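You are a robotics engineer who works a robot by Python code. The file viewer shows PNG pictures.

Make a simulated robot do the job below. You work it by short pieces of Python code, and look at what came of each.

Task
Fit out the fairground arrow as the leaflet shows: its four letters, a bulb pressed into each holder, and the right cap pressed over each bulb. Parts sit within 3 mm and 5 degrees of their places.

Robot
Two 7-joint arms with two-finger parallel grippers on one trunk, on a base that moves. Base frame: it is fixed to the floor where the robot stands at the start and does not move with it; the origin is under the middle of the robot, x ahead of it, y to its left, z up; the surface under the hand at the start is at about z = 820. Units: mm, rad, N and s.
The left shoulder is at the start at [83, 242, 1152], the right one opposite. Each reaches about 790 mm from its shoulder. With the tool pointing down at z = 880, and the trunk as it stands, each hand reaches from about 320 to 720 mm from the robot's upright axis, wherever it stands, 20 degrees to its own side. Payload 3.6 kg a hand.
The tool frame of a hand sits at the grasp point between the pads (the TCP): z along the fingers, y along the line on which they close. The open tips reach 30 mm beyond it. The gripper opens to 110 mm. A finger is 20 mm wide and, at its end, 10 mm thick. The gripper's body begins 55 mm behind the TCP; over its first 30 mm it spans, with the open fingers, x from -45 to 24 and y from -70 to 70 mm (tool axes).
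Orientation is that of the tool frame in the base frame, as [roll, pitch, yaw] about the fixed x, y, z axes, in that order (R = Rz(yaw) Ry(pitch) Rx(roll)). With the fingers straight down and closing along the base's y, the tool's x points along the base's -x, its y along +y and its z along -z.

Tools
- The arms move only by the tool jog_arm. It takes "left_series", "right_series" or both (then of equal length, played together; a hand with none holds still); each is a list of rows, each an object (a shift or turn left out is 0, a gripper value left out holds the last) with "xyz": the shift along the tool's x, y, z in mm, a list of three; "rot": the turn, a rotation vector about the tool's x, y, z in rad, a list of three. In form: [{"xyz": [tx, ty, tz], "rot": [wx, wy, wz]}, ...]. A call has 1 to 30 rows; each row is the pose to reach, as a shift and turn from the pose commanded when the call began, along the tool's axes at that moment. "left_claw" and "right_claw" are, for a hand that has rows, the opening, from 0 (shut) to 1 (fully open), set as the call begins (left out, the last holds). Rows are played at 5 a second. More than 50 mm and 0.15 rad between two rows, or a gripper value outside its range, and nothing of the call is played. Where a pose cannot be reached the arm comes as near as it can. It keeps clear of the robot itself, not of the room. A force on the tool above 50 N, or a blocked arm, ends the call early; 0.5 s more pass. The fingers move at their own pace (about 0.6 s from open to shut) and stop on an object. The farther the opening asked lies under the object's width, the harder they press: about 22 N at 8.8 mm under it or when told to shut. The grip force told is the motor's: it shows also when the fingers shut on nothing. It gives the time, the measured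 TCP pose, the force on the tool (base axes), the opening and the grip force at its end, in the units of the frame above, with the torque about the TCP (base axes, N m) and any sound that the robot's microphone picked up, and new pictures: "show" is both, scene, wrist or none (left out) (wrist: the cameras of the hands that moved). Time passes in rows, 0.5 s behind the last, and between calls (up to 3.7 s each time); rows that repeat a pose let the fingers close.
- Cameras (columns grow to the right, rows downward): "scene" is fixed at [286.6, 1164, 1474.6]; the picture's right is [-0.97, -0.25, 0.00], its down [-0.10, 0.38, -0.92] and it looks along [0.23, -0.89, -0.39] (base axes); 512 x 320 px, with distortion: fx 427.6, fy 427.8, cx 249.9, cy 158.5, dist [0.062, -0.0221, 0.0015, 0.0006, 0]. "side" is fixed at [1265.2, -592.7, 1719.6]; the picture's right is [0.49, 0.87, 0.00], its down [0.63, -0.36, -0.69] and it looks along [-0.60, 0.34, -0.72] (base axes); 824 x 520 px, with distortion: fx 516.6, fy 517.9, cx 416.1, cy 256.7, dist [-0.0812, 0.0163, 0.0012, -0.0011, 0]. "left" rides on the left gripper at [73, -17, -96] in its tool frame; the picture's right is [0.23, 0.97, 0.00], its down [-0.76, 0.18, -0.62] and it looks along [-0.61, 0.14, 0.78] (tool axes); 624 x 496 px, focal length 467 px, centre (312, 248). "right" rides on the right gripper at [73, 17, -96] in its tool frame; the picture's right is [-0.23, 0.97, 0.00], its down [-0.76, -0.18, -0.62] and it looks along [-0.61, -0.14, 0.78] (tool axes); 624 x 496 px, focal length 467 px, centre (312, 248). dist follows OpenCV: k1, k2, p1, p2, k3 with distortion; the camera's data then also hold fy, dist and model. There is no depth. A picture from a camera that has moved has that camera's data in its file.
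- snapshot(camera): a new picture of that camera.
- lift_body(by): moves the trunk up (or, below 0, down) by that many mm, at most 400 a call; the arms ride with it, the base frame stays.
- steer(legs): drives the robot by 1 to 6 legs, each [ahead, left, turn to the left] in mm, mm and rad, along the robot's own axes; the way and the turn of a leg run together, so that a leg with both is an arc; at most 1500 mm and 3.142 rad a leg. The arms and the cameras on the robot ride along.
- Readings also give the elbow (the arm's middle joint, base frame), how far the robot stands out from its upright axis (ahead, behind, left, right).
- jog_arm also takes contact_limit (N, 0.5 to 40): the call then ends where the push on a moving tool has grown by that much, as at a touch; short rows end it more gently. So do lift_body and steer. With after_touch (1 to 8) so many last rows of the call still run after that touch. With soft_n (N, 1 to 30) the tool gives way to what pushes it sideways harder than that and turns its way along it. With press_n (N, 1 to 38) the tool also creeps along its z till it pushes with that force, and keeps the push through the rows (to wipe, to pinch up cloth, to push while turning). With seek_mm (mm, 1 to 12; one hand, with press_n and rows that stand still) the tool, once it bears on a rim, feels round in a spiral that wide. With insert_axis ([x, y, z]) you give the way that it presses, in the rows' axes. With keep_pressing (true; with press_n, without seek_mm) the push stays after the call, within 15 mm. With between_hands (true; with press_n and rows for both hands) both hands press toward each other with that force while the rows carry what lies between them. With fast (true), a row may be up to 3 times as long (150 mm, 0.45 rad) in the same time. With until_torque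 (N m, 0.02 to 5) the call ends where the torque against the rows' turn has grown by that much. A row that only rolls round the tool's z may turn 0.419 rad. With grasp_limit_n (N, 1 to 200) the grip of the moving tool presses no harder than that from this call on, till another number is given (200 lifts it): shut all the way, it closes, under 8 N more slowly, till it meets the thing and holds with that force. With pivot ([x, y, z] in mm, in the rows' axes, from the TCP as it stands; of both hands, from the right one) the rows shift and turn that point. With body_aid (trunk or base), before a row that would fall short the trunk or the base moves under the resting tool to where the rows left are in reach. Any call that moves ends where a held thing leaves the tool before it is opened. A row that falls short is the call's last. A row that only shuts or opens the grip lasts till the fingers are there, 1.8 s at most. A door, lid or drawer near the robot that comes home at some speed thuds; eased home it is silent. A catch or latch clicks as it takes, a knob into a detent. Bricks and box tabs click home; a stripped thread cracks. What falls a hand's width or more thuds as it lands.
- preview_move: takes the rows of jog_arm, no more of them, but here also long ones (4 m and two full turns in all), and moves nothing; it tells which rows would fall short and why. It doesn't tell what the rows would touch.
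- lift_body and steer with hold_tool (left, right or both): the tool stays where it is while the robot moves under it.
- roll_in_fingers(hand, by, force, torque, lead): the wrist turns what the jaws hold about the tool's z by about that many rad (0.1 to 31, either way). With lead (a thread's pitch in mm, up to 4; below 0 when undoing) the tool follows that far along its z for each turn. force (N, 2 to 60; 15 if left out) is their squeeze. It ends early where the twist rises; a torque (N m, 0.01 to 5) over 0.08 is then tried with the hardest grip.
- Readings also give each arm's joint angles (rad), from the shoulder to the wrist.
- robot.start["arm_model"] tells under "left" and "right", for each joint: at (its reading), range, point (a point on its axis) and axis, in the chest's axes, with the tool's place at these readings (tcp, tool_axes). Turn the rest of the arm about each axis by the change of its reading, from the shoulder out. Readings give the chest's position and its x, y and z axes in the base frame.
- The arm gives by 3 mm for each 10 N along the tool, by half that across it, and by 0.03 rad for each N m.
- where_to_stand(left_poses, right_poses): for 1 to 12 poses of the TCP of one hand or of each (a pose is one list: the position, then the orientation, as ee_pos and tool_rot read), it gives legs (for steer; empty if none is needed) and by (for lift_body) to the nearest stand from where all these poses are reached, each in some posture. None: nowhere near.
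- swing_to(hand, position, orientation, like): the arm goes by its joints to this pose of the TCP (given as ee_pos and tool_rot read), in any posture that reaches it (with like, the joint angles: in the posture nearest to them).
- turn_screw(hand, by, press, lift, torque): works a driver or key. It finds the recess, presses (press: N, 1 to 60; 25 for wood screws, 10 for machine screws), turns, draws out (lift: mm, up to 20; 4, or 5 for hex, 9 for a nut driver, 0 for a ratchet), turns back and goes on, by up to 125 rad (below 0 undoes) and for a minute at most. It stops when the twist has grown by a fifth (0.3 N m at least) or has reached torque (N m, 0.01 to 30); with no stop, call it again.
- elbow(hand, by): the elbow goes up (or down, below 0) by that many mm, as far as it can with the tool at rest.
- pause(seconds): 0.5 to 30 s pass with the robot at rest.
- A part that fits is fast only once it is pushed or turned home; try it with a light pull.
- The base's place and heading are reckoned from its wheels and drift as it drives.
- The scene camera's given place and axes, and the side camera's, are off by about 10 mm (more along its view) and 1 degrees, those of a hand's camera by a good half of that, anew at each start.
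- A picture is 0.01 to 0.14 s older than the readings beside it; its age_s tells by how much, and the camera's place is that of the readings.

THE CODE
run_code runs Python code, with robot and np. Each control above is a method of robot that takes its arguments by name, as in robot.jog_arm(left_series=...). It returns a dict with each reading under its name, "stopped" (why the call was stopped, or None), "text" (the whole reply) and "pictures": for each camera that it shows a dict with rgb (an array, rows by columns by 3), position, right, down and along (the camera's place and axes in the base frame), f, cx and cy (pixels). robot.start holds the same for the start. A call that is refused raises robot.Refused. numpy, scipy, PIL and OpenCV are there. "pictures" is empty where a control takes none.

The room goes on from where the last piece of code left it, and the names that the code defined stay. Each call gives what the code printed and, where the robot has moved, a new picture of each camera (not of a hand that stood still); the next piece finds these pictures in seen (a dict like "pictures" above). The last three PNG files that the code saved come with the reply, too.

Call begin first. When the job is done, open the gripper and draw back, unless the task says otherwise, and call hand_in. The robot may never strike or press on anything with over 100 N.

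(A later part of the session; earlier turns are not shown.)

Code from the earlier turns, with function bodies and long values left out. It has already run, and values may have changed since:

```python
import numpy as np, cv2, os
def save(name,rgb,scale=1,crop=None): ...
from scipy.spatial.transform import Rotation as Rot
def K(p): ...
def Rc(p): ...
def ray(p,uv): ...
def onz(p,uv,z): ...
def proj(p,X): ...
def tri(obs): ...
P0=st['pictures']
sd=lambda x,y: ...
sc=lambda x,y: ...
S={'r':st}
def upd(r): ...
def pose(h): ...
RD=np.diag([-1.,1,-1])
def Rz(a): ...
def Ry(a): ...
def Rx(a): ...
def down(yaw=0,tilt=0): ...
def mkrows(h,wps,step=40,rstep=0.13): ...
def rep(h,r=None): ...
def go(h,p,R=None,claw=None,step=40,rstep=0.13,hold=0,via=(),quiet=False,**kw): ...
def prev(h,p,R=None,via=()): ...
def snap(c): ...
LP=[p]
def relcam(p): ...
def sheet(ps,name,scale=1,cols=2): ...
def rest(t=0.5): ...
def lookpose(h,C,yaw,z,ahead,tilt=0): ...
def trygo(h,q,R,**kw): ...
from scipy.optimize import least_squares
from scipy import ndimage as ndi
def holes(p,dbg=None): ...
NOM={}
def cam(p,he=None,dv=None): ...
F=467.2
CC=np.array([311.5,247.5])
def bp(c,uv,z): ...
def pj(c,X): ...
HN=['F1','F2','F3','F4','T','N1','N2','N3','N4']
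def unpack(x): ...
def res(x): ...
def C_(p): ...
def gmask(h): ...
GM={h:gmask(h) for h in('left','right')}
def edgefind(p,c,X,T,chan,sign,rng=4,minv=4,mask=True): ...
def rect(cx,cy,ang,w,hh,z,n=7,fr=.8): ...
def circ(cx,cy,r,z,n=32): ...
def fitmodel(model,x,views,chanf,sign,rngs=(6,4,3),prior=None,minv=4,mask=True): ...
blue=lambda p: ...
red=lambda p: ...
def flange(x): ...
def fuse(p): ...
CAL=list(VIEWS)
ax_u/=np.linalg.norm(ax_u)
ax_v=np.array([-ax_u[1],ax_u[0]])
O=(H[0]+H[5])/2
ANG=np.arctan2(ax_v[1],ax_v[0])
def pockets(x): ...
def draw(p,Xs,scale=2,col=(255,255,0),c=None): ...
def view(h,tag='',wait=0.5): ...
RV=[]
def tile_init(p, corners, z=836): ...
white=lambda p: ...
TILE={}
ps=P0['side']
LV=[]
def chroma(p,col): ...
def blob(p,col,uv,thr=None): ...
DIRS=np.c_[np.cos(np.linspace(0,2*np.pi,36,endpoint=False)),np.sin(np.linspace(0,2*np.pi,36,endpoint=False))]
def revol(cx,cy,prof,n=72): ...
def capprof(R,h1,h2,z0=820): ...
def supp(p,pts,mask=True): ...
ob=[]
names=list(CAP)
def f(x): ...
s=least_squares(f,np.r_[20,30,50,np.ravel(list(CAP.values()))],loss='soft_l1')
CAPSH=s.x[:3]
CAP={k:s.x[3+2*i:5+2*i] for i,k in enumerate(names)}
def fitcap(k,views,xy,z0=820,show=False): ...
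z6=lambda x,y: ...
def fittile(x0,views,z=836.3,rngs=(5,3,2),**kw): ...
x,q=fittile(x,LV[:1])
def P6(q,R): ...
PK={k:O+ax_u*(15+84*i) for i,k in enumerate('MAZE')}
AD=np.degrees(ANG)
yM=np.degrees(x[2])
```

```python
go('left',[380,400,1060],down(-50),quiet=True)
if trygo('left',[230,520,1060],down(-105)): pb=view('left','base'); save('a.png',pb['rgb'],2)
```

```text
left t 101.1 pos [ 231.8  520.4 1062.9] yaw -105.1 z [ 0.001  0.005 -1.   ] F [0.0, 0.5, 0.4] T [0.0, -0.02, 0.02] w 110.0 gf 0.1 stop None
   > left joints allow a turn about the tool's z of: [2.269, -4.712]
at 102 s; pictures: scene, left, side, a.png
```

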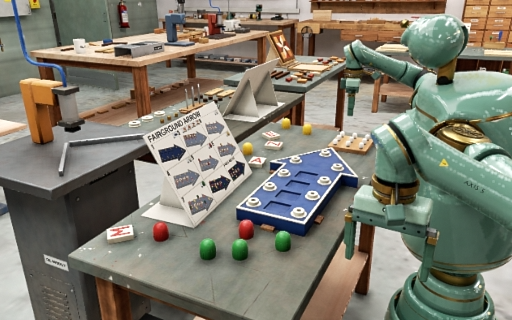

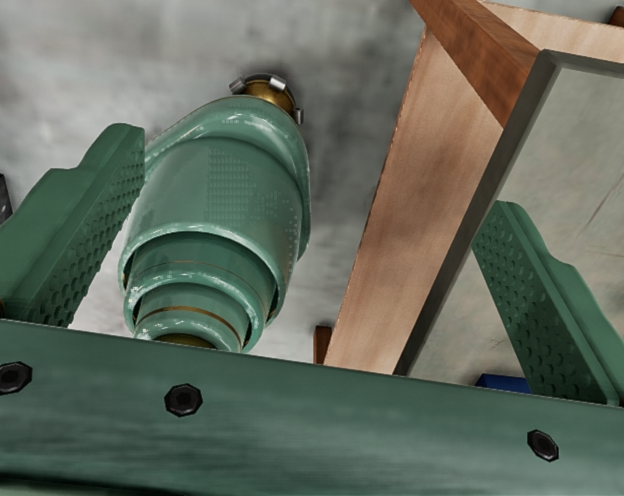

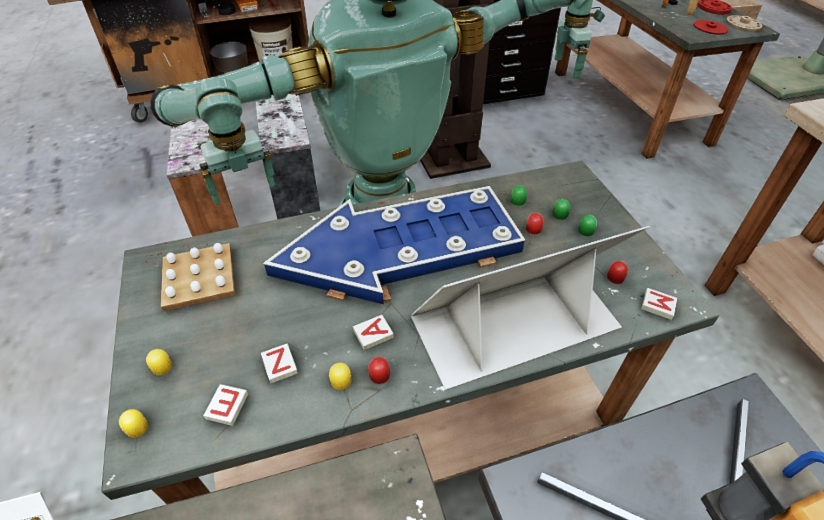

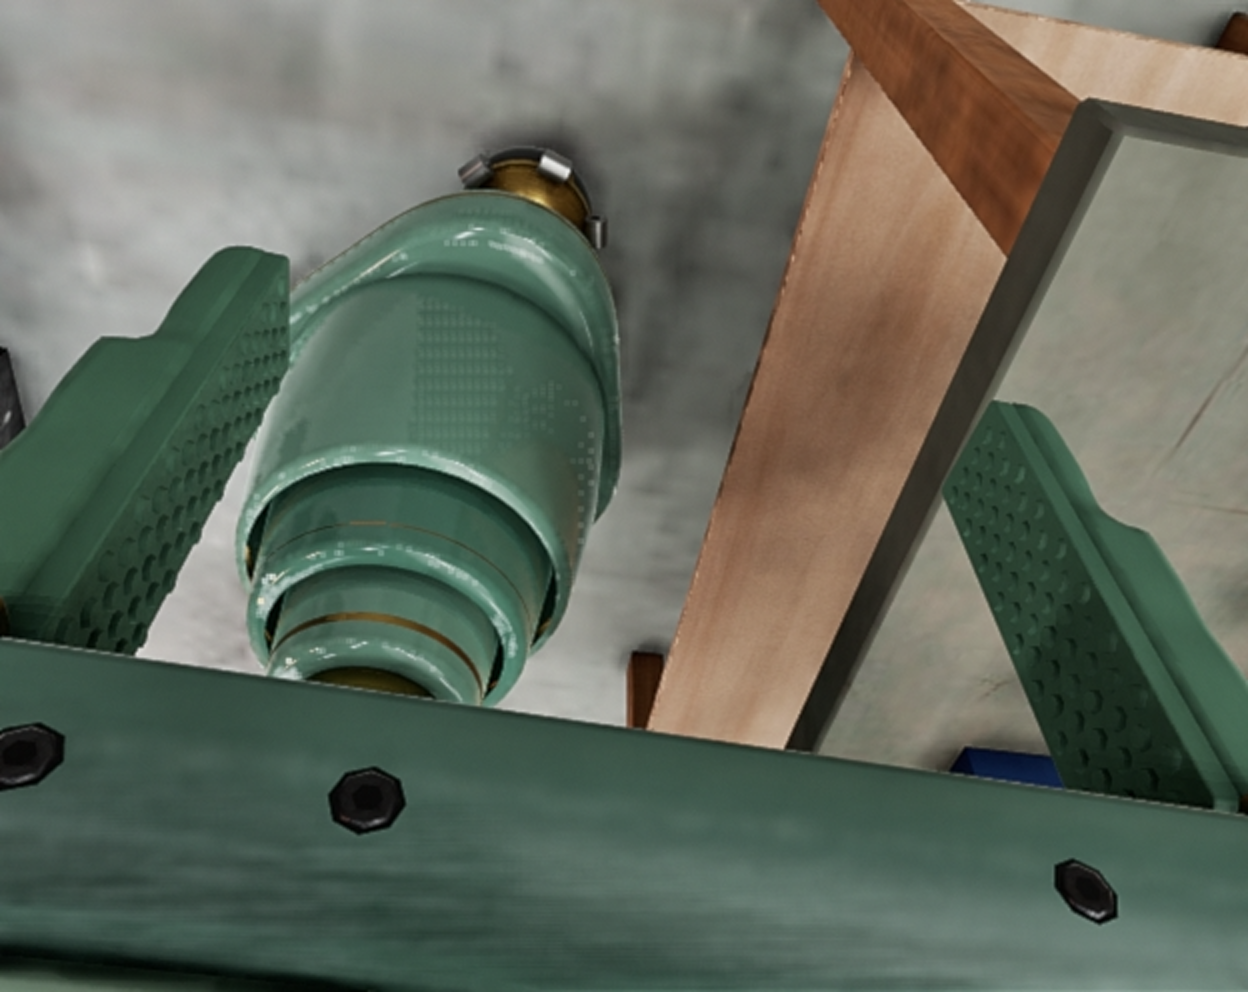

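```python
c=C_(pb); VU=lambda q:np.c_[np.atleast_2d(q)[:,:2]@ax_v,np.atleast_2d(q)[:,:2]@ax_u]
print('table corner',bp(c,[(561,68),(408,375),(623,78)],820),VU(bp(c,[(561,68),(408,375),(623,78)],820)))
print('wheel',bp(c,[(278,76),(303,115),(230,85)],60))
print('far leg foot',bp(c,[(316,327),(331,327)],0),VU(bp(c,[(316,327),(331,327)],0)))
for z in (150,200,250,300): print('shelf',z,VU(bp(c,[(425,28),(323,365)],z)).ravel())
for z in (0,200,400,600,700): print('leg edge',z,VU(bp(c,[(409,0),(504,128),(540,50),(478,0)],z)).ravel())
print('body',bp(c,[(310,190),(308,245)],150))
pc=P0['scene']
for uv in [(400,225),(403,200),(408,245),(420,260),(440,268)]:
    v=ray(pc,uv); o=pc['position']; print(uv,o+v*(0-o[1])/v[1])
```

```text
table corner [[404.043 484.246 820.   ]
 [326.784 126.572 820.   ]
 [450.918 475.262 820.   ]] [[ 294.238 -557.825]
 [ 293.225 -191.904]
 [ 341.956 -558.808]]
wheel [[135.877 232.972  60.   ]
 [189.237 135.645  60.   ]
 [ 20.727 216.513  60.   ]]
far leg foot [[ 192.326 -708.331    0.   ]
 [ 247.66  -710.48     0.   ]] [[335.738 652.688]
 [390.306 643.257]]
shelf 150 [ 365.624 -432.356  363.616  675.494]
shelf 200 [ 352.521 -442.402  350.612  610.647]
shelf 250 [ 339.418 -452.449  337.608  545.799]
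shelf 300 [ 326.315 -462.495  324.605  480.951]
leg edge 0 [ 351.147 -452.13   688.909 -201.242  689.8   -401.603  503.064 -478.142]
leg edge 200 [ 308.002 -483.715  587.568 -276.054  588.306 -441.893  433.744 -505.245]
leg edge 400 [ 264.857 -515.3    486.228 -350.866  486.812 -482.184  364.424 -532.348]
leg edge 600 [ 221.712 -546.884  384.887 -425.678  385.318 -522.474  295.104 -559.451]
leg edge 700 [ 200.139 -562.676  334.217 -463.084  334.571 -542.619  260.444 -573.002]
body [[ 200.007  -24.709  150.   ]
 [ 186.905 -201.774  150.   ]]
(400, 225) [127.942   0.    799.518]
(403, 200) [130.2     0.    882.179]
(408, 245) [ 97.707   0.    735.522]
(420, 260) [ 58.327   0.    689.662]
(440, 268) [  0.987   0.    672.386]
at 102 s; pictures: none, as the robot has not moved
```

```python
def wall(x):
    X=[];T=[]
    for k in (2,3):
        for t in np.linspace(-20,20,9): X.append([*(O+ax_u*(15+84*k+t)+ax_v*34.6),x[0]]);T.append([*ax_v,0])
    return np.array(X),np.array(T)
print('pocket floor',fitmodel(wall,[854],[CAL[12],CAL[23],CAL[11]],blue,-1,(3,2)))
go('left',[380,400,1060],down(-50),quiet=True)
go('left',[400,280,1060],down(20),quiet=True)
go('right',[330,-380,1060],down(0),quiet=True)
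r=upd(robot.steer(legs=[[100,330,0],[0,0,np.radians(-70)]])); print(r['text'])
```

```text
pocket floor (array([852.621]), (54, 0.2))
clock: 112.6
left_ee_pos: [498.4, 45.0, 1058.8]
left_tool_rot: [3.14, -0.002, 2.25]
left_wrist_force: [-1.0, -0.2, -0.2]
left_wrist_torque: [0.02, 0.01, 0.0]
left_grip_width: 110.0
left_grip_force: 0.0
left_joint angles: [1.909, 1.122, -1.367, 2.164, 2.655, -2.286, 2.258]
left_elbow: [667.3, 268.7, 1169.8]
right_ee_pos: [-149.0, -102.7, 1062.1]
right_tool_rot: [-3.138, 0.001, 1.904]
right_wrist_force: [0.0, -0.6, -0.3]
right_wrist_torque: [0.01, -0.05, 0.0]
right_grip_width: 109.8
right_grip_force: 0.1
right_joint angles: [-0.855, 1.59, 1.466, 2.295, 2.775, -2.402, 1.698]
right_elbow: [-380.8, 41.8, 1156.4]
trunk travel left (down, up): [-260.0, 504.0]
robot x, y, heading: [101.3, 334.1, -1.236]
stands out: [457.0, 301.0, 578.0, 619.0]
chest position: [125.2, 270.7, 1146.4]
chest axes: [[0.3209, -0.9286, -0.1865], [0.9451, 0.3266, 0.0001], [0.0609, -0.1763, 0.9825]]
at 113 s; pictures: scene, right, left, side
```

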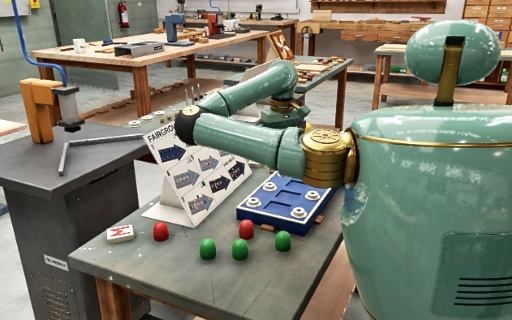

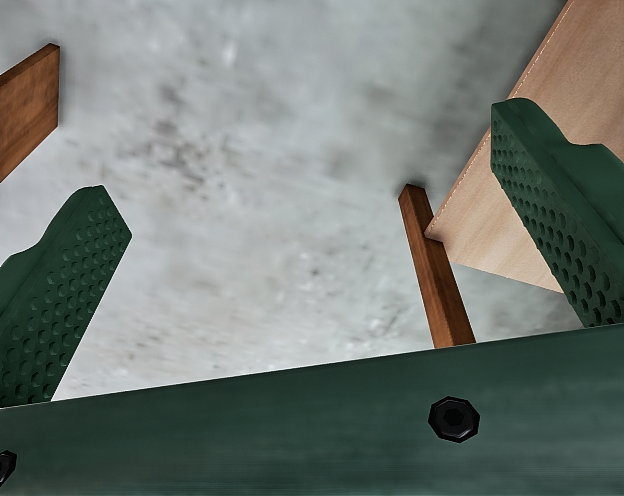

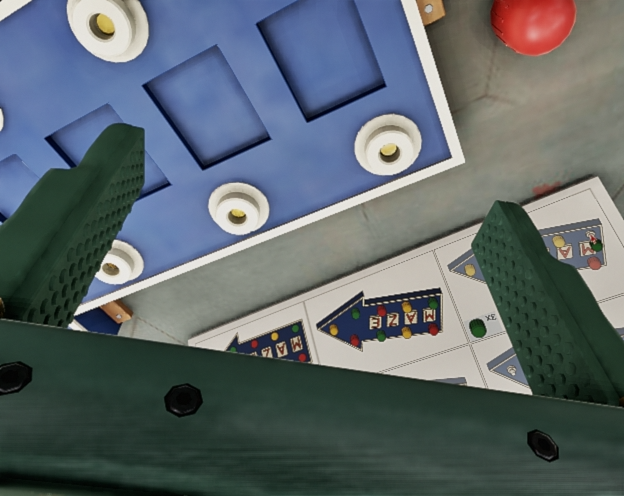

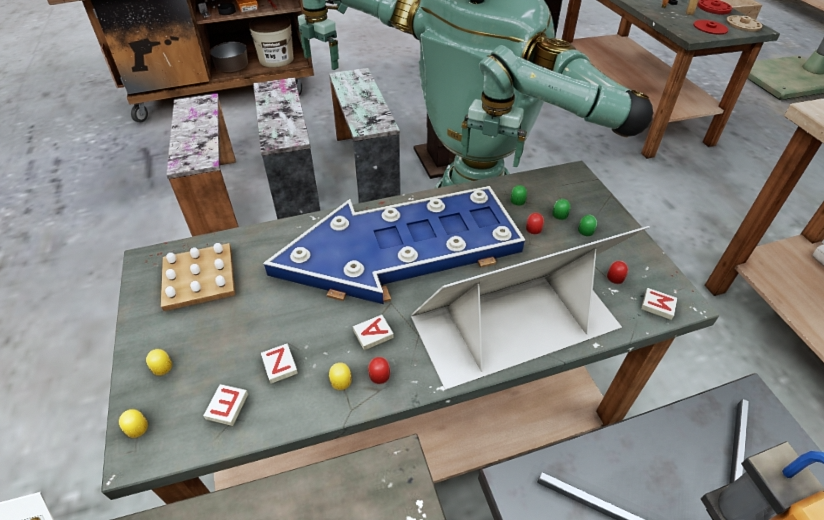

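```python
HUV=dict(zip(HN,[(0,73),(120,73),(240,73),(370,80),(480,0),(0,-73),(120,-73),(240,-73),(370,-80)]))
A0=np.array([*O,ANG]); AR=A0.copy()
def axes(A): v=np.array([np.cos(A[2]),np.sin(A[2])]); return np.array([v[1],-v[0]]),v
def apt(uv,A=None):
    A=AR if A is None else A; u,v=axes(A); return A[:2]+u*uv[0]+v*uv[1]
def W(xy):   # first-stand coordinates -> present odometry frame
    u,v=axes(A0); d=np.array(xy[:2])-A0[:2]; return apt((d@u,d@v))
def Winv(xy):
    u,v=axes(AR); d=np.array(xy[:2])-AR[:2]; return apt((d@u,d@v),A0)
PUV={k:(15+84*i,0) for i,k in enumerate('MAZE')}
x,q=fitmodel(flange,[23,861.5],CAL,red,-1,(3,2)); FL=x; print(x,q)
def locate(views,names=None,A=None,rngs=(14,6,3,2),fitz=True):
    names=names or HN
    def m(x):
        a=[circ(*apt(HUV[k],x),FL[0],FL[1]+x[3],48) for k in names]; return np.vstack([b[0] for b in a]),np.vstack([b[1] for b in a])
    A=AR if A is None else A
    return fitmodel(m,[*A[:3],0],views,red,-1,rngs,minv=12,prior=[50,50,.05,5 if fitz else .01])
p=view('left'); x,q=locate([p]); print(x,x[:3]-A0,q); AR=x[:3]
save('a.png',draw(p,np.vstack([circ(*apt(HUV[k]),*FL)[0] for k in HN]),1.5))
# leaflet corners from the early left views
for p_ in LP: p_['hand']='left'
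def camfrom(p):
    R=Rc(p)@NOM[p['hand']][1].T; return cam(dict(hand=p['hand'],R=R,tcp=p['position']-R@NOM[p['hand']][0]))
def tri2(obs):
    A=np.zeros((3,3));b=np.zeros(3)
    for (o,M),uv in obs:
        v=M@np.r_[(np.array(uv)-CC)/F,1]; v/=np.linalg.norm(v);N=np.eye(3)-np.outer(v,v);A+=N;b+=N@o
    return np.linalg.solve(A,b)
print('top left',tri2([(camfrom(LP[0]),(495,314))]+[((P0['side']['position']+np.array([-15,20,0]),np.array([[0,0,0],[0,0,0],ray(P0['side'],sd(1228,191))]).T),CC)]))
Mxy=W(TILE['M']); yM=np.degrees(TILE['M'][2]+AR[2]-A0[2]); print(Mxy,yM)
prev('left',[*Mxy,858],down(yM),via=[([620,290,1020],down(0)),([830,300,960],down(20)),([*Mxy,900],down(yM))])
```

```text
[ 23.029 861.953] (2449, 0.17)
[510.495  58.076  -0.217  -0.337] [ 0.024 -3.127 -0.007] (145, 0.12)
top left [ 865.644  134.257 1088.251]
[917.202 243.1  ] 33.291164612793885
every row is in reach
at 113 s; pictures: scene, side, a.png
```

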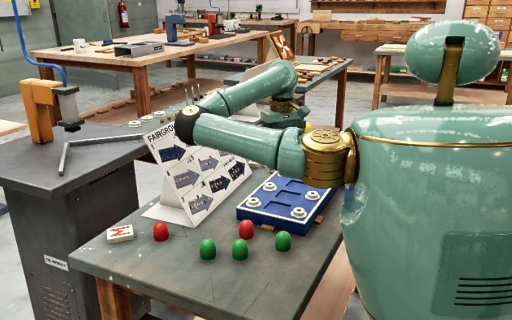

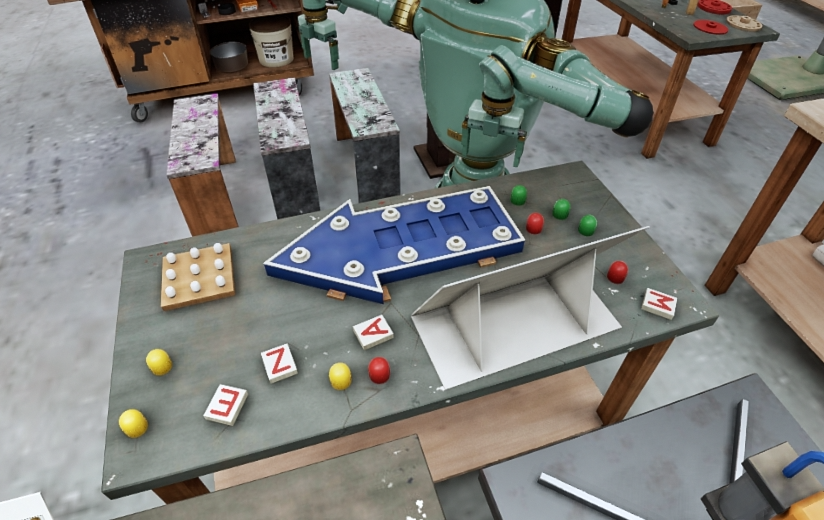

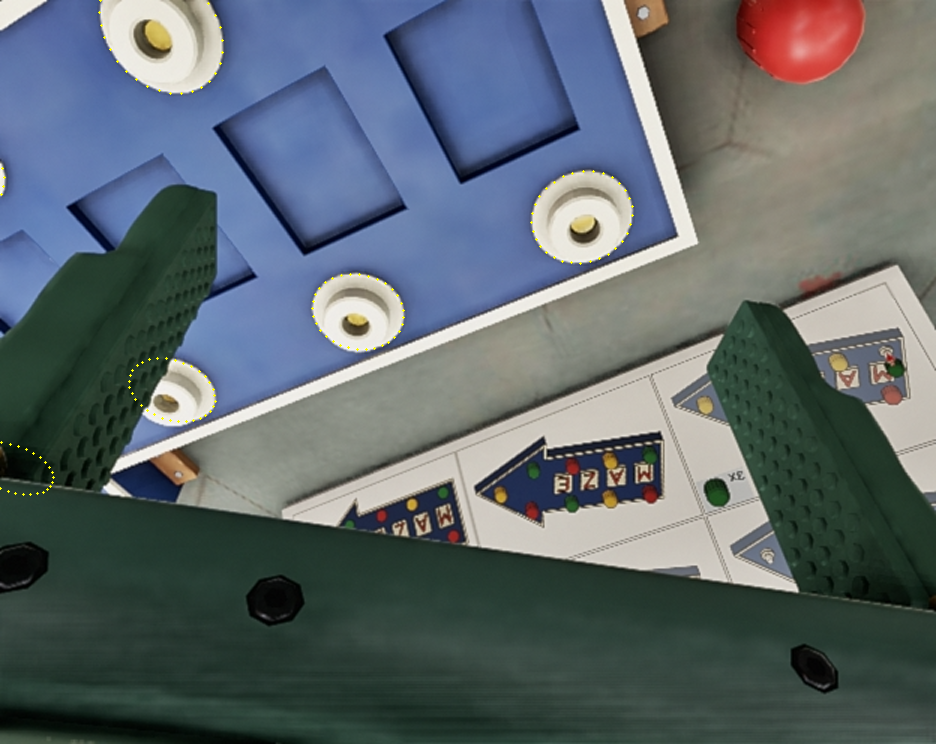

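```python
go('left',[700,310,1000],down(10),via=[([580,250,1040],down(-15))])
go('left',[880,270,940],down(yM),claw=0.78)
pm=view('left'); x,q=fittile([*Mxy,np.radians(yM)],[pm],rngs=(8,4,2),mask=False); print(x,np.degrees(x[2]),q)
save('a.png',draw(pm,rect(*x,56.2,68.2,836.3)[0],1.5))
print(S['r']['left_elbow'],S['r']['left_joint angles'])
```

```text
left t 116.2 pos [700.3 308.7 997.6] yaw 10.2 z [-0.     0.003 -1.   ] F [0.0, -0.2, -0.4] T [0.01, 0.04, 0.07] w 110.0 gf 0.0 stop None
   > left joints allow a turn about the tool's z of: [5.585, -1.745]
left t 117.7 pos [880.6 270.4 942.1] yaw 33.2 z [-0.004 -0.002 -1.   ] F [-0.5, 0.3, 0.4] T [-0.02, -0.04, 0.01] w 86.0 gf 0.0 stop None
   > left joints allow a turn about the tool's z of: [4.887, -1.047]
[917.298 243.461   0.579] 33.1755754952607 (39, 0.22)
[651.3, 448.6, 1134.6] [1.909, 1.717, -1.724, 1.234, 2.159, -1.89, 1.939]
at 118 s; pictures: scene, left, side, a.png
```

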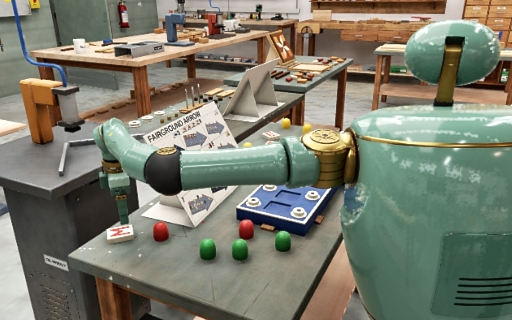

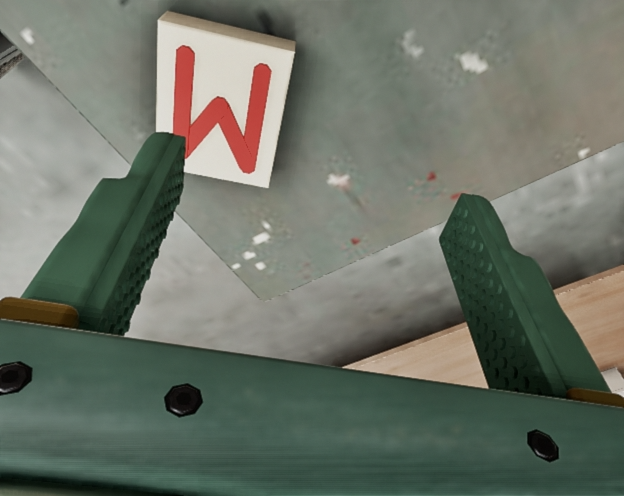

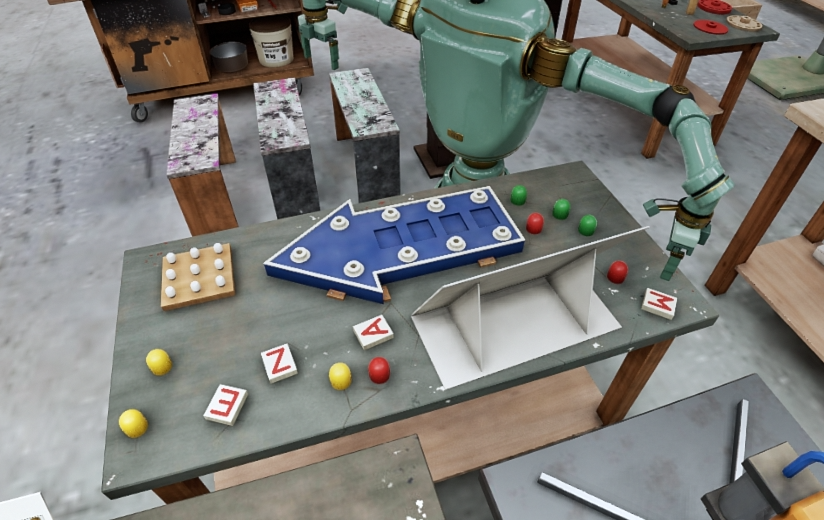

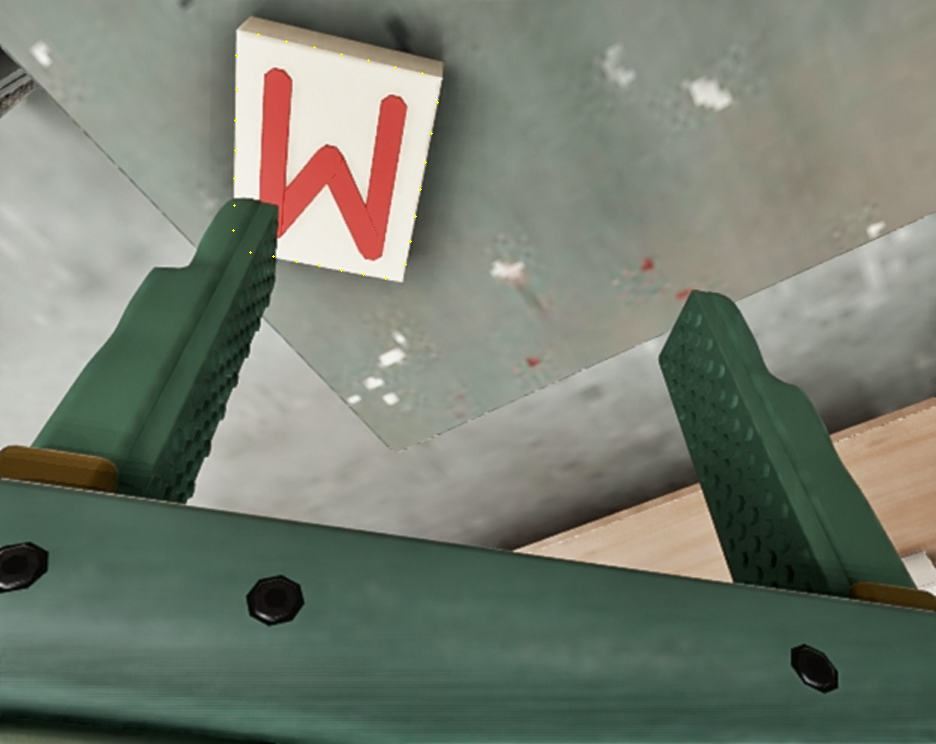

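```python
def tcam(h): return cam(dict(hand=h,tcp=np.zeros(3),R=np.eye(3)))
def onplane(c,uv,ax,val):
    o,M=c; uv=np.atleast_2d(uv); v=np.c_[(uv-CC)/F,np.ones(len(uv))]@M.T; return o+v*((val-o[ax])/v[:,ax])[:,None]
print('left finger corners',onplane(tcam('left'),[(185,137),(184,192)],1,-43),onplane(tcam('left'),[(462,194),(439,238)],1,43))
print('right finger corners',onplane(tcam('right'),[(103,186),(131,236)],1,-55),onplane(tcam('right'),[(491,104),(491,165)],1,55))
def setpose(p):
    "use the fused pose of a fresh view as the present pose"
    h=p['hand']; S['r']=dict(S['r']); S['r'][h+'_ee_pos']=p['tcp'].tolist(); S['r'][h+'_tool_rot']=Rot.from_matrix(p['R']).as_euler('xyz').tolist()
TM=x.copy(); setpose(pm)
go('left',[*TM[:2],882],down(np.degrees(TM[2])),step=20,hold=2,via=[([*TM[:2],915],down(np.degrees(TM[2])))])
pm=view('left'); x,q=fittile(TM,[pm],rngs=(8,4,2),mask=False); print(x,np.degrees(x[2]),q,pm['tcp'])
save('a.png',draw(pm,rect(*x,56.2,68.2,836.3)[0],1.5))
```

```text
left finger corners [[ 12.36  -43.     23.988]
 [ -9.056 -43.     28.119]] [[10.331 43.    27.525]
 [-8.111 43.    27.937]]
right finger corners [[  9.507 -55.     28.751]
 [ -8.908 -55.     28.095]] [[10.921 55.    27.126]
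 [-6.533 55.    26.25 ]]
left t 119.9 pos [916.5 243.9 881.5] yaw 33.1 z [ 0. -0. -1.] F [0.2, 0.1, -0.3] T [-0.03, 0.01, 0.02] w 86.0 gf 0.0 stop None
   > left joints allow a turn about the tool's z of: [4.538, -1.222]
[917.366 244.14    0.578] 33.13010450934498 (44, 0.22) [915.918 244.1   882.182]
at 120 s; pictures: scene, left, side, a.png
```

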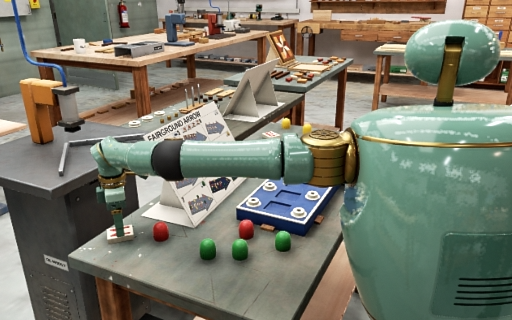

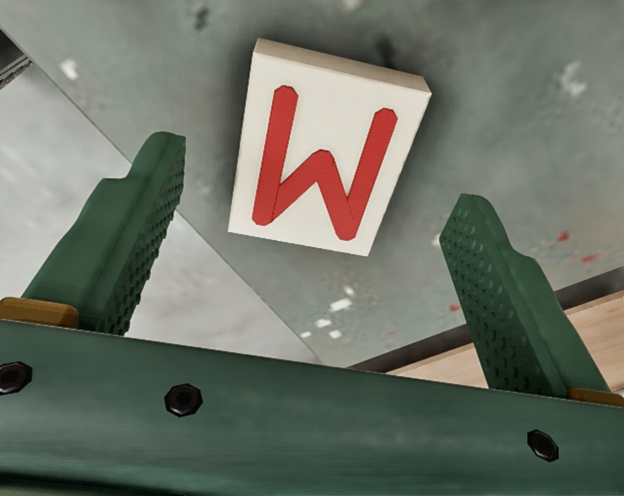

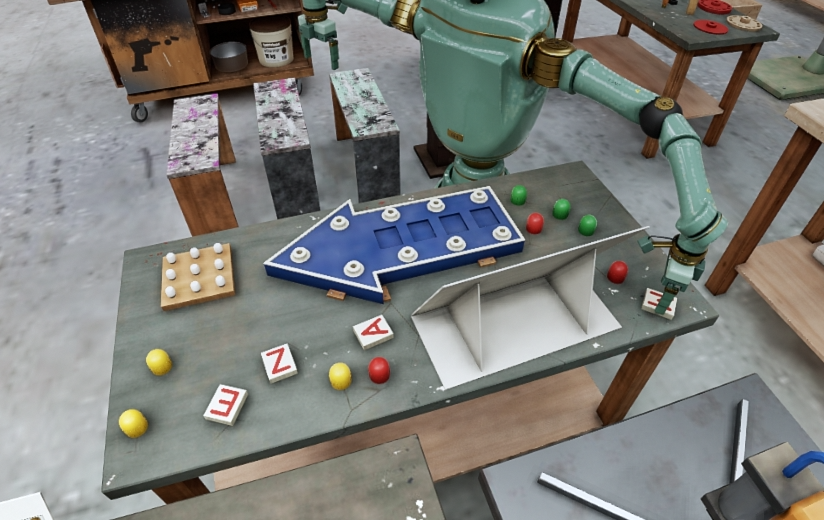

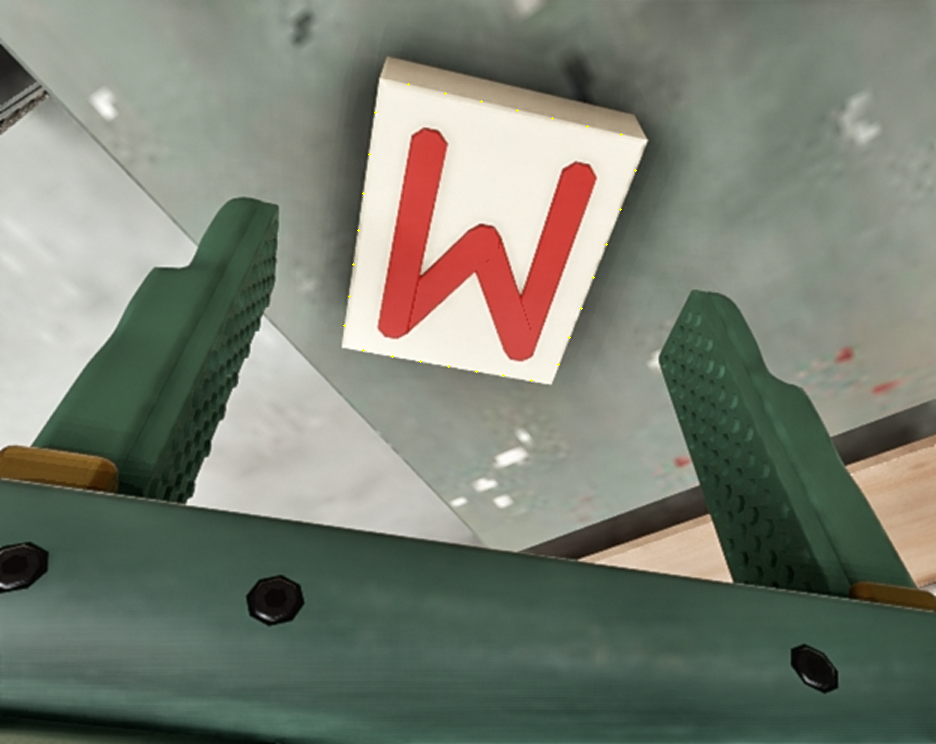

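```python
setpose(pm); TM=x.copy(); RM=down(np.degrees(TM[2]))
go('left',[*TM[:2],857],RM,step=10,hold=1,contact_limit=5)
go('left',[*TM[:2],845],RM,step=1,contact_limit=3)
rest(); rep('left'); print(S['r']['left_mean force'])
pm=view('left',wait=0); print(pm['tcp'])
x,q=fitmodel(lambda x:rect(*x[:3],56.2,68.2,x[3],n=11),[*TM,836.3],[pm],white,-1,(5,3,2),mask=False); print(x,q)
```

```text
left t 121.9 pos [916.3 242.2 856.8] yaw 33.1 z [ 0. -0. -1.] F [-0.3, 0.4, -0.2] T [-0.02, 0.0, 0.0] w 86.0 gf 0.1 stop None
   > left joints allow a turn about the tool's z of: [4.538, -1.396]
left t 124.6 pos [917.2 242.6 849.8] yaw 33.1 z [ 0. -0. -1.] F [0.4, -0.6, 1.4] T [-0.03, -0.04, -0.02] w 86.0 gf 0.0 stop stopped in row 11 (left hand): the force on the tool changed by as much as was asked; the commanded pose now lies on the row's line, as far along as the tool got
   > left joints allow a turn about the tool's z of: [4.538, -1.396]
   > stopped in row 11 (left hand): the force on the tool changed by as much as was asked; the commanded pose now lies on the row's line, as far along as the tool got
left t 125.1 pos [917.2 242.6 849.8] yaw 33.1 z [ 0. -0. -1.] F [0.5, 0.0, 1.2] T [0.04, 0.05, -0.04] w 86.0 gf 0.0 stop None
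[0.32, 0.1, 1.58]
[917.161 243.559 849.589]
[916.875 243.314   0.578 836.22 ] (44, 0.11)
at 125 s; pictures: scene, left, side
```

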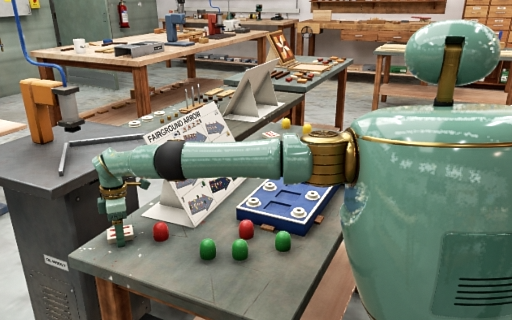

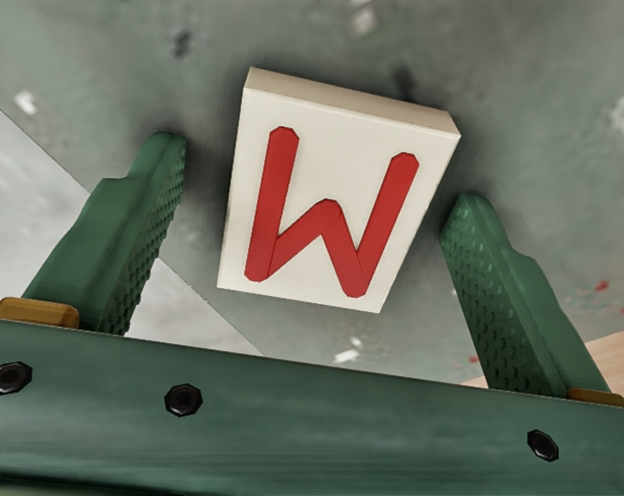

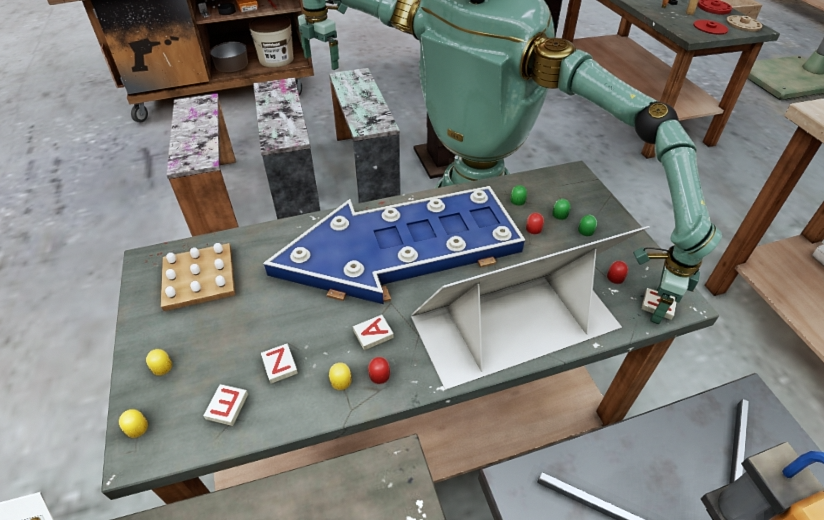

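```python
def jog(h,d=(0,0,0),yaw=0,n=1,hold=1,claw=None,quiet=False,rv=None,**kw):
    "relative move from the commanded pose, given in base axes"
    p0,R0=pose(h); d=R0.T@np.array(d,float); w=R0.T@(np.array([0,0,np.radians(yaw)]) if rv is None else np.array(rv))
    rows=[{'xyz':(d*i/n).tolist(),'rot':(w*i/n).tolist()} for i in range(1,n+1)]; rows+=[rows[-1]]*hold
    a={h+'_series':rows}
    if claw is not None: a[h+'_claw']=claw
    r=upd(robot.jog_arm(**a,**kw))
    if not quiet or r['stopped']: rep(h)
    return r
def rep(h,r=None):
    r=r or S['r']; p,R=pose(h); yaw=np.degrees(np.arctan2(-R[0,1],R[1,1]))
    print(h[0],'pos',p.round(1),'yaw %.1f'%yaw,'z',np.round(R[:2,2],3),'F',r.get(h+'_mean force',r[h+'_wrist_force']),'T',r[h+'_wrist_torque'],'w',r[h+'_grip_width'],'gf',r[h+'_grip_force'],('STOP '+r['stopped'][:150]) if r['stopped'] else '')
    known=('clock','left_','right_','trunk','robot x','stands','chest','at ','left joints allow','right joints allow','stopped in')
    for l in r['text'].split('\n'):
        if l.strip() and not l.startswith(known): print('   >',l)
jog('left',(0,0,8.5),n=2,claw=0.6)
jog('left',claw=0,hold=6,grasp_limit_n=20)
jog('left',(0,0,15),n=3)
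def heldtile(p,x0=(0,0,np.pi,21.5,0,0)):
    "tile pose in the 'tool-down' frame: origin TCP, axes as base with yaw 0"
    q=dict(p); q['tcp']=np.zeros(3); q['R']=RD; q['dv']=None
    def m(x):
        X,T=rect(0,0,0,56.2,68.2,0,n=15,fr=.9); keep=~((abs(X[:,0])<16)&(abs(X[:,1])>27)); X,T=X[keep],T[keep]
        M=Rot.from_rotvec([x[4],x[5],x[2]]).as_matrix(); return X@M.T+[x[0],x[1],x[3]],T@M.T
    x,qq=fitmodel(m,[0,0,0,-21.7,0,0],[q],white,-1,(8,4,2),mask=False,prior=[9,9,1,2,.03,.05]); return x,qq,q,m
pm=view('left'); x,qq,q,m=heldtile(pm); print(x,np.degrees(x[[2,4,5]]),qq); save('a.png',draw(q,m(x)[0],2))
```

```text
l pos [917.2 243.7 857.8] yaw 33.1 z [ 0. -0.] F [0.9, 0.1, 0.0] T [-0.01, 0.04, -0.02] w 66.0 gf 0.1 
l pos [917.5 243.8 857.6] yaw 33.1 z [-0.001  0.001] F [-0.04, 0.07, 0.65] T [0.0, 0.0, -0.01] w 55.0 gf 22.2 
l pos [918.8 243.5 873.5] yaw 33.1 z [-0.001  0.001] F [-0.3, 0.2, -0.1] T [0.02, -0.03, -0.03] w 55.0 gf 21.8 
[ -0.77   -0.105   0.001 -21.315  -0.001  -0.003] [ 0.029 -0.085 -0.186] (52, 0.08)
at 130 s; pictures: scene, left, side, a.png
```

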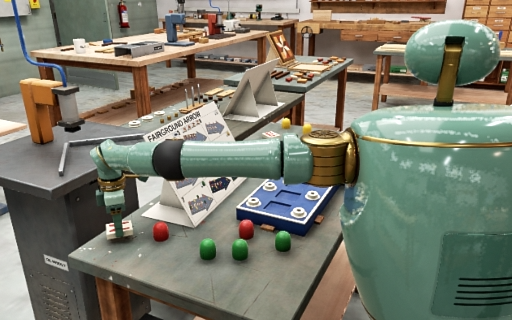

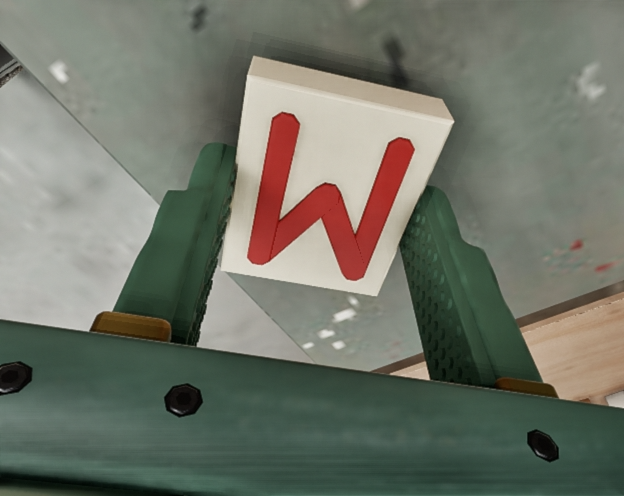

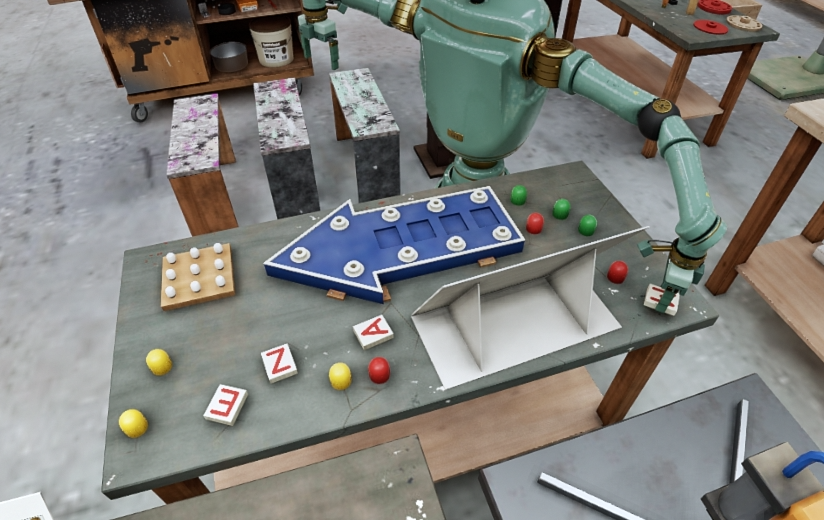

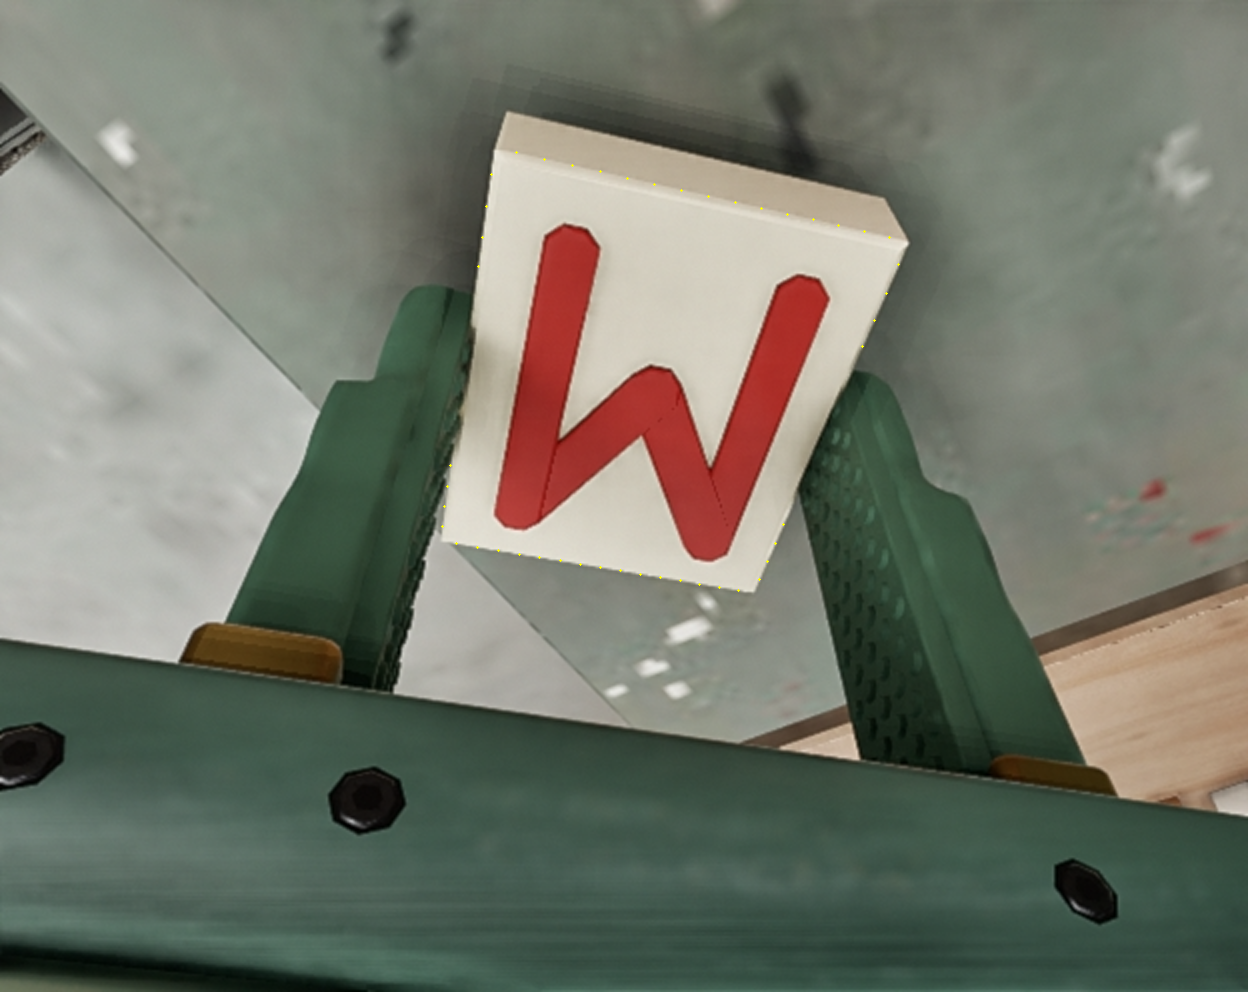

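```python
HT=x.copy()
def toUV(q,A=None):
    A=AR if A is None else A; u,v=axes(A); d=np.atleast_2d(q)[:,:2]-A[:2]; return np.c_[d@u,d@v]
c=C_(CAL[2]); print(toUV(bp(c,[(529,31),(462,286)],862),A0))
c=C_(CAL[12]); print(toUV(bp(c,[(138,314)],862),A0))
c=C_(CAL[19]); print(toUV(bp(c,[(97,170),(411,322),(416,277)],862),A0))
go('left',[640,260,960],down(5),via=[([900,270,940],down(30)),([780,300,960],down(20))],quiet=True)
go('left',[*apt(PUV['M']),950],down(np.degrees(AR[2])),via=[([560,150,960],down(-5))])
pm=view('left'); x,q=locate([pm],['F1','F2']); print(x,AR,q)
```

```text
[[ -37.926 -100.166]
 [ -39.837  101.269]]
[[330.498 100.045]]
[[548.639   1.481]
 [335.148 144.242]
 [337.236  94.585]]
l pos [507.8  42.6 948.7] yaw -12.2 z [0.003 0.002] F [0.5, 0.1, -0.8] T [-0.03, 0.01, -0.01] w 55.0 gf 21.9 
[511.065  63.179  -0.244   3.608] [510.495  58.076  -0.217] (29, 0.18)
at 134 s; pictures: scene, left, side
```

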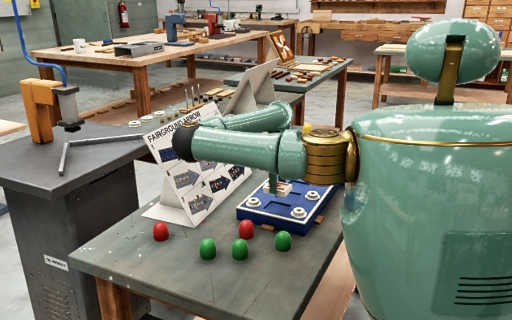

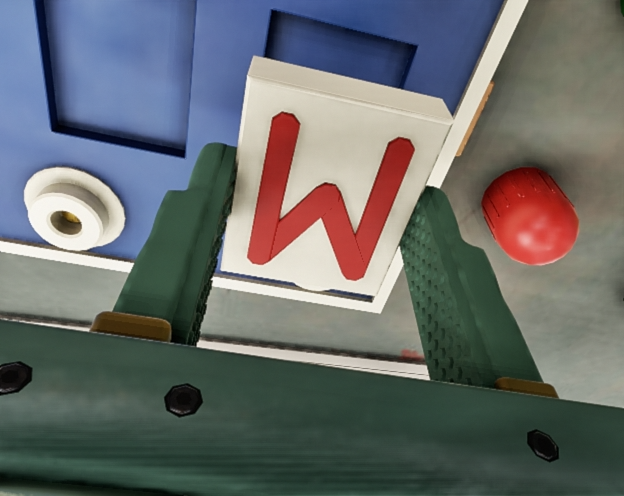

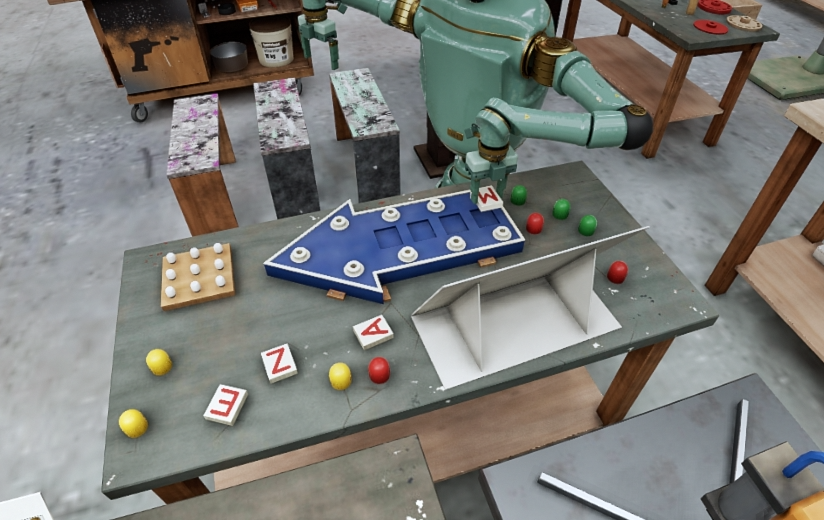

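```python
def arrowfeat(A,camo,B,dz=0,pk='MAZE'):
    u,v=axes(A); U=np.r_[u,0];V=np.r_[v,0]; X=[];T=[];ty=[]
    a,b,c,d,e,zb,zf,rf=B
    for k in HN:
        x,t=circ(*apt(HUV[k],A),rf,0,48); face=((camo-x)[:,:2]*t[:,:2]).sum(1)>0; x[:,2]=np.where(face,859.6,zf); X.append(x);T.append(t);ty+=[0]*48
    poly=np.array([(a,-b),(c,-b),(c,-d),(e,0),(c,d),(c,b),(a,b)]); ns=[70,8,50,50,8,70,40]
    for i in range(7):
        p0,p1=poly[i],poly[(i+1)%7]; t=(p1-p0)/np.linalg.norm(p1-p0); n=np.array([-t[1],t[0]]); s=np.linspace(.04,.96,ns[i])[:,None]; q=p0+(p1-p0)*s
        x=np.r_[A[:2],0]+q[:,:1]*U+q[:,1:]*V; tt=np.tile(n[0]*U+n[1]*V,(len(x),1)); face=((camo-x)*tt).sum(1)>0; x[:,2]=np.where(face,859.6,zb); X.append(x);T.append(tt);ty+=[0]*len(x)
    for k in pk:
        x,t=rect(*apt(PUV[k],A),A[2],57.25,69.25,859.6,n=13,fr=.88); X.append(x);T.append(t);ty+=[1]*len(x)
    X=np.vstack(X); X[:,2]+=dz
    return X,np.vstack(T),np.array(ty)
def arrowobs(p,X,T,ty,rng,occ=None):
    c=C_(p); im=p['rgb'].astype(np.float32); bl=im[...,2]-im[...,0]; fr=((X-c[0])@c[1][:,2])>20; out=[]
    for t,ch,sg in((0,im[...,0],-1),(1,im[...,2],1)):
        idx=np.where((ty==t)&fr)[0]
        if not len(idx): continue
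        for j,uv,n in edgefind(p,c,X[idx],T[idx],bl if t==0 else ch,1,rng,5,False):
            o=np.round(uv+3*n).astype(int); i=np.round(uv-3*n).astype(int)
            if min(o.min(),i.min())<0 or max(o[0],i[0])>623 or max(o[1],i[1])>495: continue
            if occ is not None and (occ[o[1],o[0]] or occ[i[1],i[0]]): continue
            po,pi_=im[o[1],o[0]],im[i[1],i[0]]
            if po[2]-po[0]<15 or po[2]-po[1]<10: continue
            if t==0 and (pi_.min()<70 or abs(pi_[1]-pi_[0])>18 or pi_[2]-pi_[0]>15): continue
            if t==1 and pi_[2]-pi_[1]<6: continue
            out.append((idx[j],uv,n))
    return (c,np.array([a[0] for a in out],int),np.array([a[1] for a in out]),np.array([a[2] for a in out])) if out else None
def fitarrow(views,x,getA,getB,getdz,prior,rngs,pk='MAZE',occ=None):
    x=np.array(x,float); xi=x.copy()
    for rng in rngs:
        ob=[o for o in (arrowobs(p,*arrowfeat(getA(x),C_(p)[0],getB(x),getdz(x),pk),rng,occ) for p in views) if o]
        f=lambda x:np.concatenate([((pj(c,arrowfeat(getA(x),c[0],getB(x),getdz(x),pk)[0][j])-uv)*n).sum(1) for c,j,uv,n in ob]+[(x-xi)/np.array(prior)*.3])
        s=least_squares(f,x,loss='cauchy',f_scale=.5,x_scale='jac'); x=s.x
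    return x,(len(s.fun)-len(x),round(float(np.median(abs(s.fun))),2)),ob
BB,q,_=fitarrow(CAL,[-39,100.5,337,145,548,863,862,23],lambda x:A0,lambda x:x,lambda x:0,[50]*8,(8,4,2)); print(BB,q)
def hullmask(c,X,grow=5):
    m=np.zeros((496,624),np.uint8); cv2.fillConvexPoly(m,cv2.convexHull(pj(c,X).astype(np.int32)),1); return cv2.dilate(m,np.ones((2*grow+1,)*2,np.uint8))
def box(cx,cy,ang,w,hh,z0,z1):
    v=np.array([np.cos(ang),np.sin(ang),0]);u=np.array([v[1],-v[0],0]); return np.array([[cx,cy,z]+a*u*w/2+b*v*hh/2 for a in(-1,1) for b in(-1,1) for z in(z0,z1)])
PLACED=[]
def locate2(p,held=None,rngs=(8,4,2),A=None):
    c=C_(p); occ=np.zeros((496,624),np.uint8); A=AR if A is None else A
    if held is not None: occ|=hullmask(c,p['tcp']+held@(p['R']@RD.T).T)
    for k in PLACED:
        bx=box(*apt(PUV[k],A),A[2],58,70,860,870)
        if (((bx-c[0])@c[1][:,2])>20).all(): occ|=hullmask(c,bx,3)
    x,q,ob=fitarrow([p],[*A,0],lambda x:x[:3],lambda x:BB,lambda x:x[3],[3,3,.01,.8],rngs,[k for k in 'MAZE' if k not in PLACED],occ)
    p['edges']=ob[0][2] if ob else None
    return x,q
def show(p,extra=None,name='a.png',A=None,sc=1.5):
    c=C_(p); X=arrowfeat(AR if A is None else A[:3],c[0],BB,0 if A is None or len(A)<4 else A[3])[0]; X=X[((X-c[0])@c[1][:,2])>20]
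    im=draw(p,X if extra is None else np.vstack([X,extra]),sc)
    if p.get('edges') is not None:
        for uv in p['edges']: cv2.circle(im,tuple(int(round(a)) for a in (uv+.5)*sc-.5),1,(255,0,0),-1)
    if name: save(name,im)
    return im
TB=lambda HT:box(HT[0],HT[1],HT[2],56.2,68.2,HT[3],HT[3]-16)
x,q=locate2(pm,TB(HT)); print(x,AR,q); show(pm,A=x)
```

```text
[-37.882 100.908 331.645 151.537 551.81  863.306 863.367  22.625] (8809, 0.28)
[510.474  59.091  -0.22   -0.492] [510.495  58.076  -0.217] (106, 0.3)
at 134 s; pictures: a.png
```

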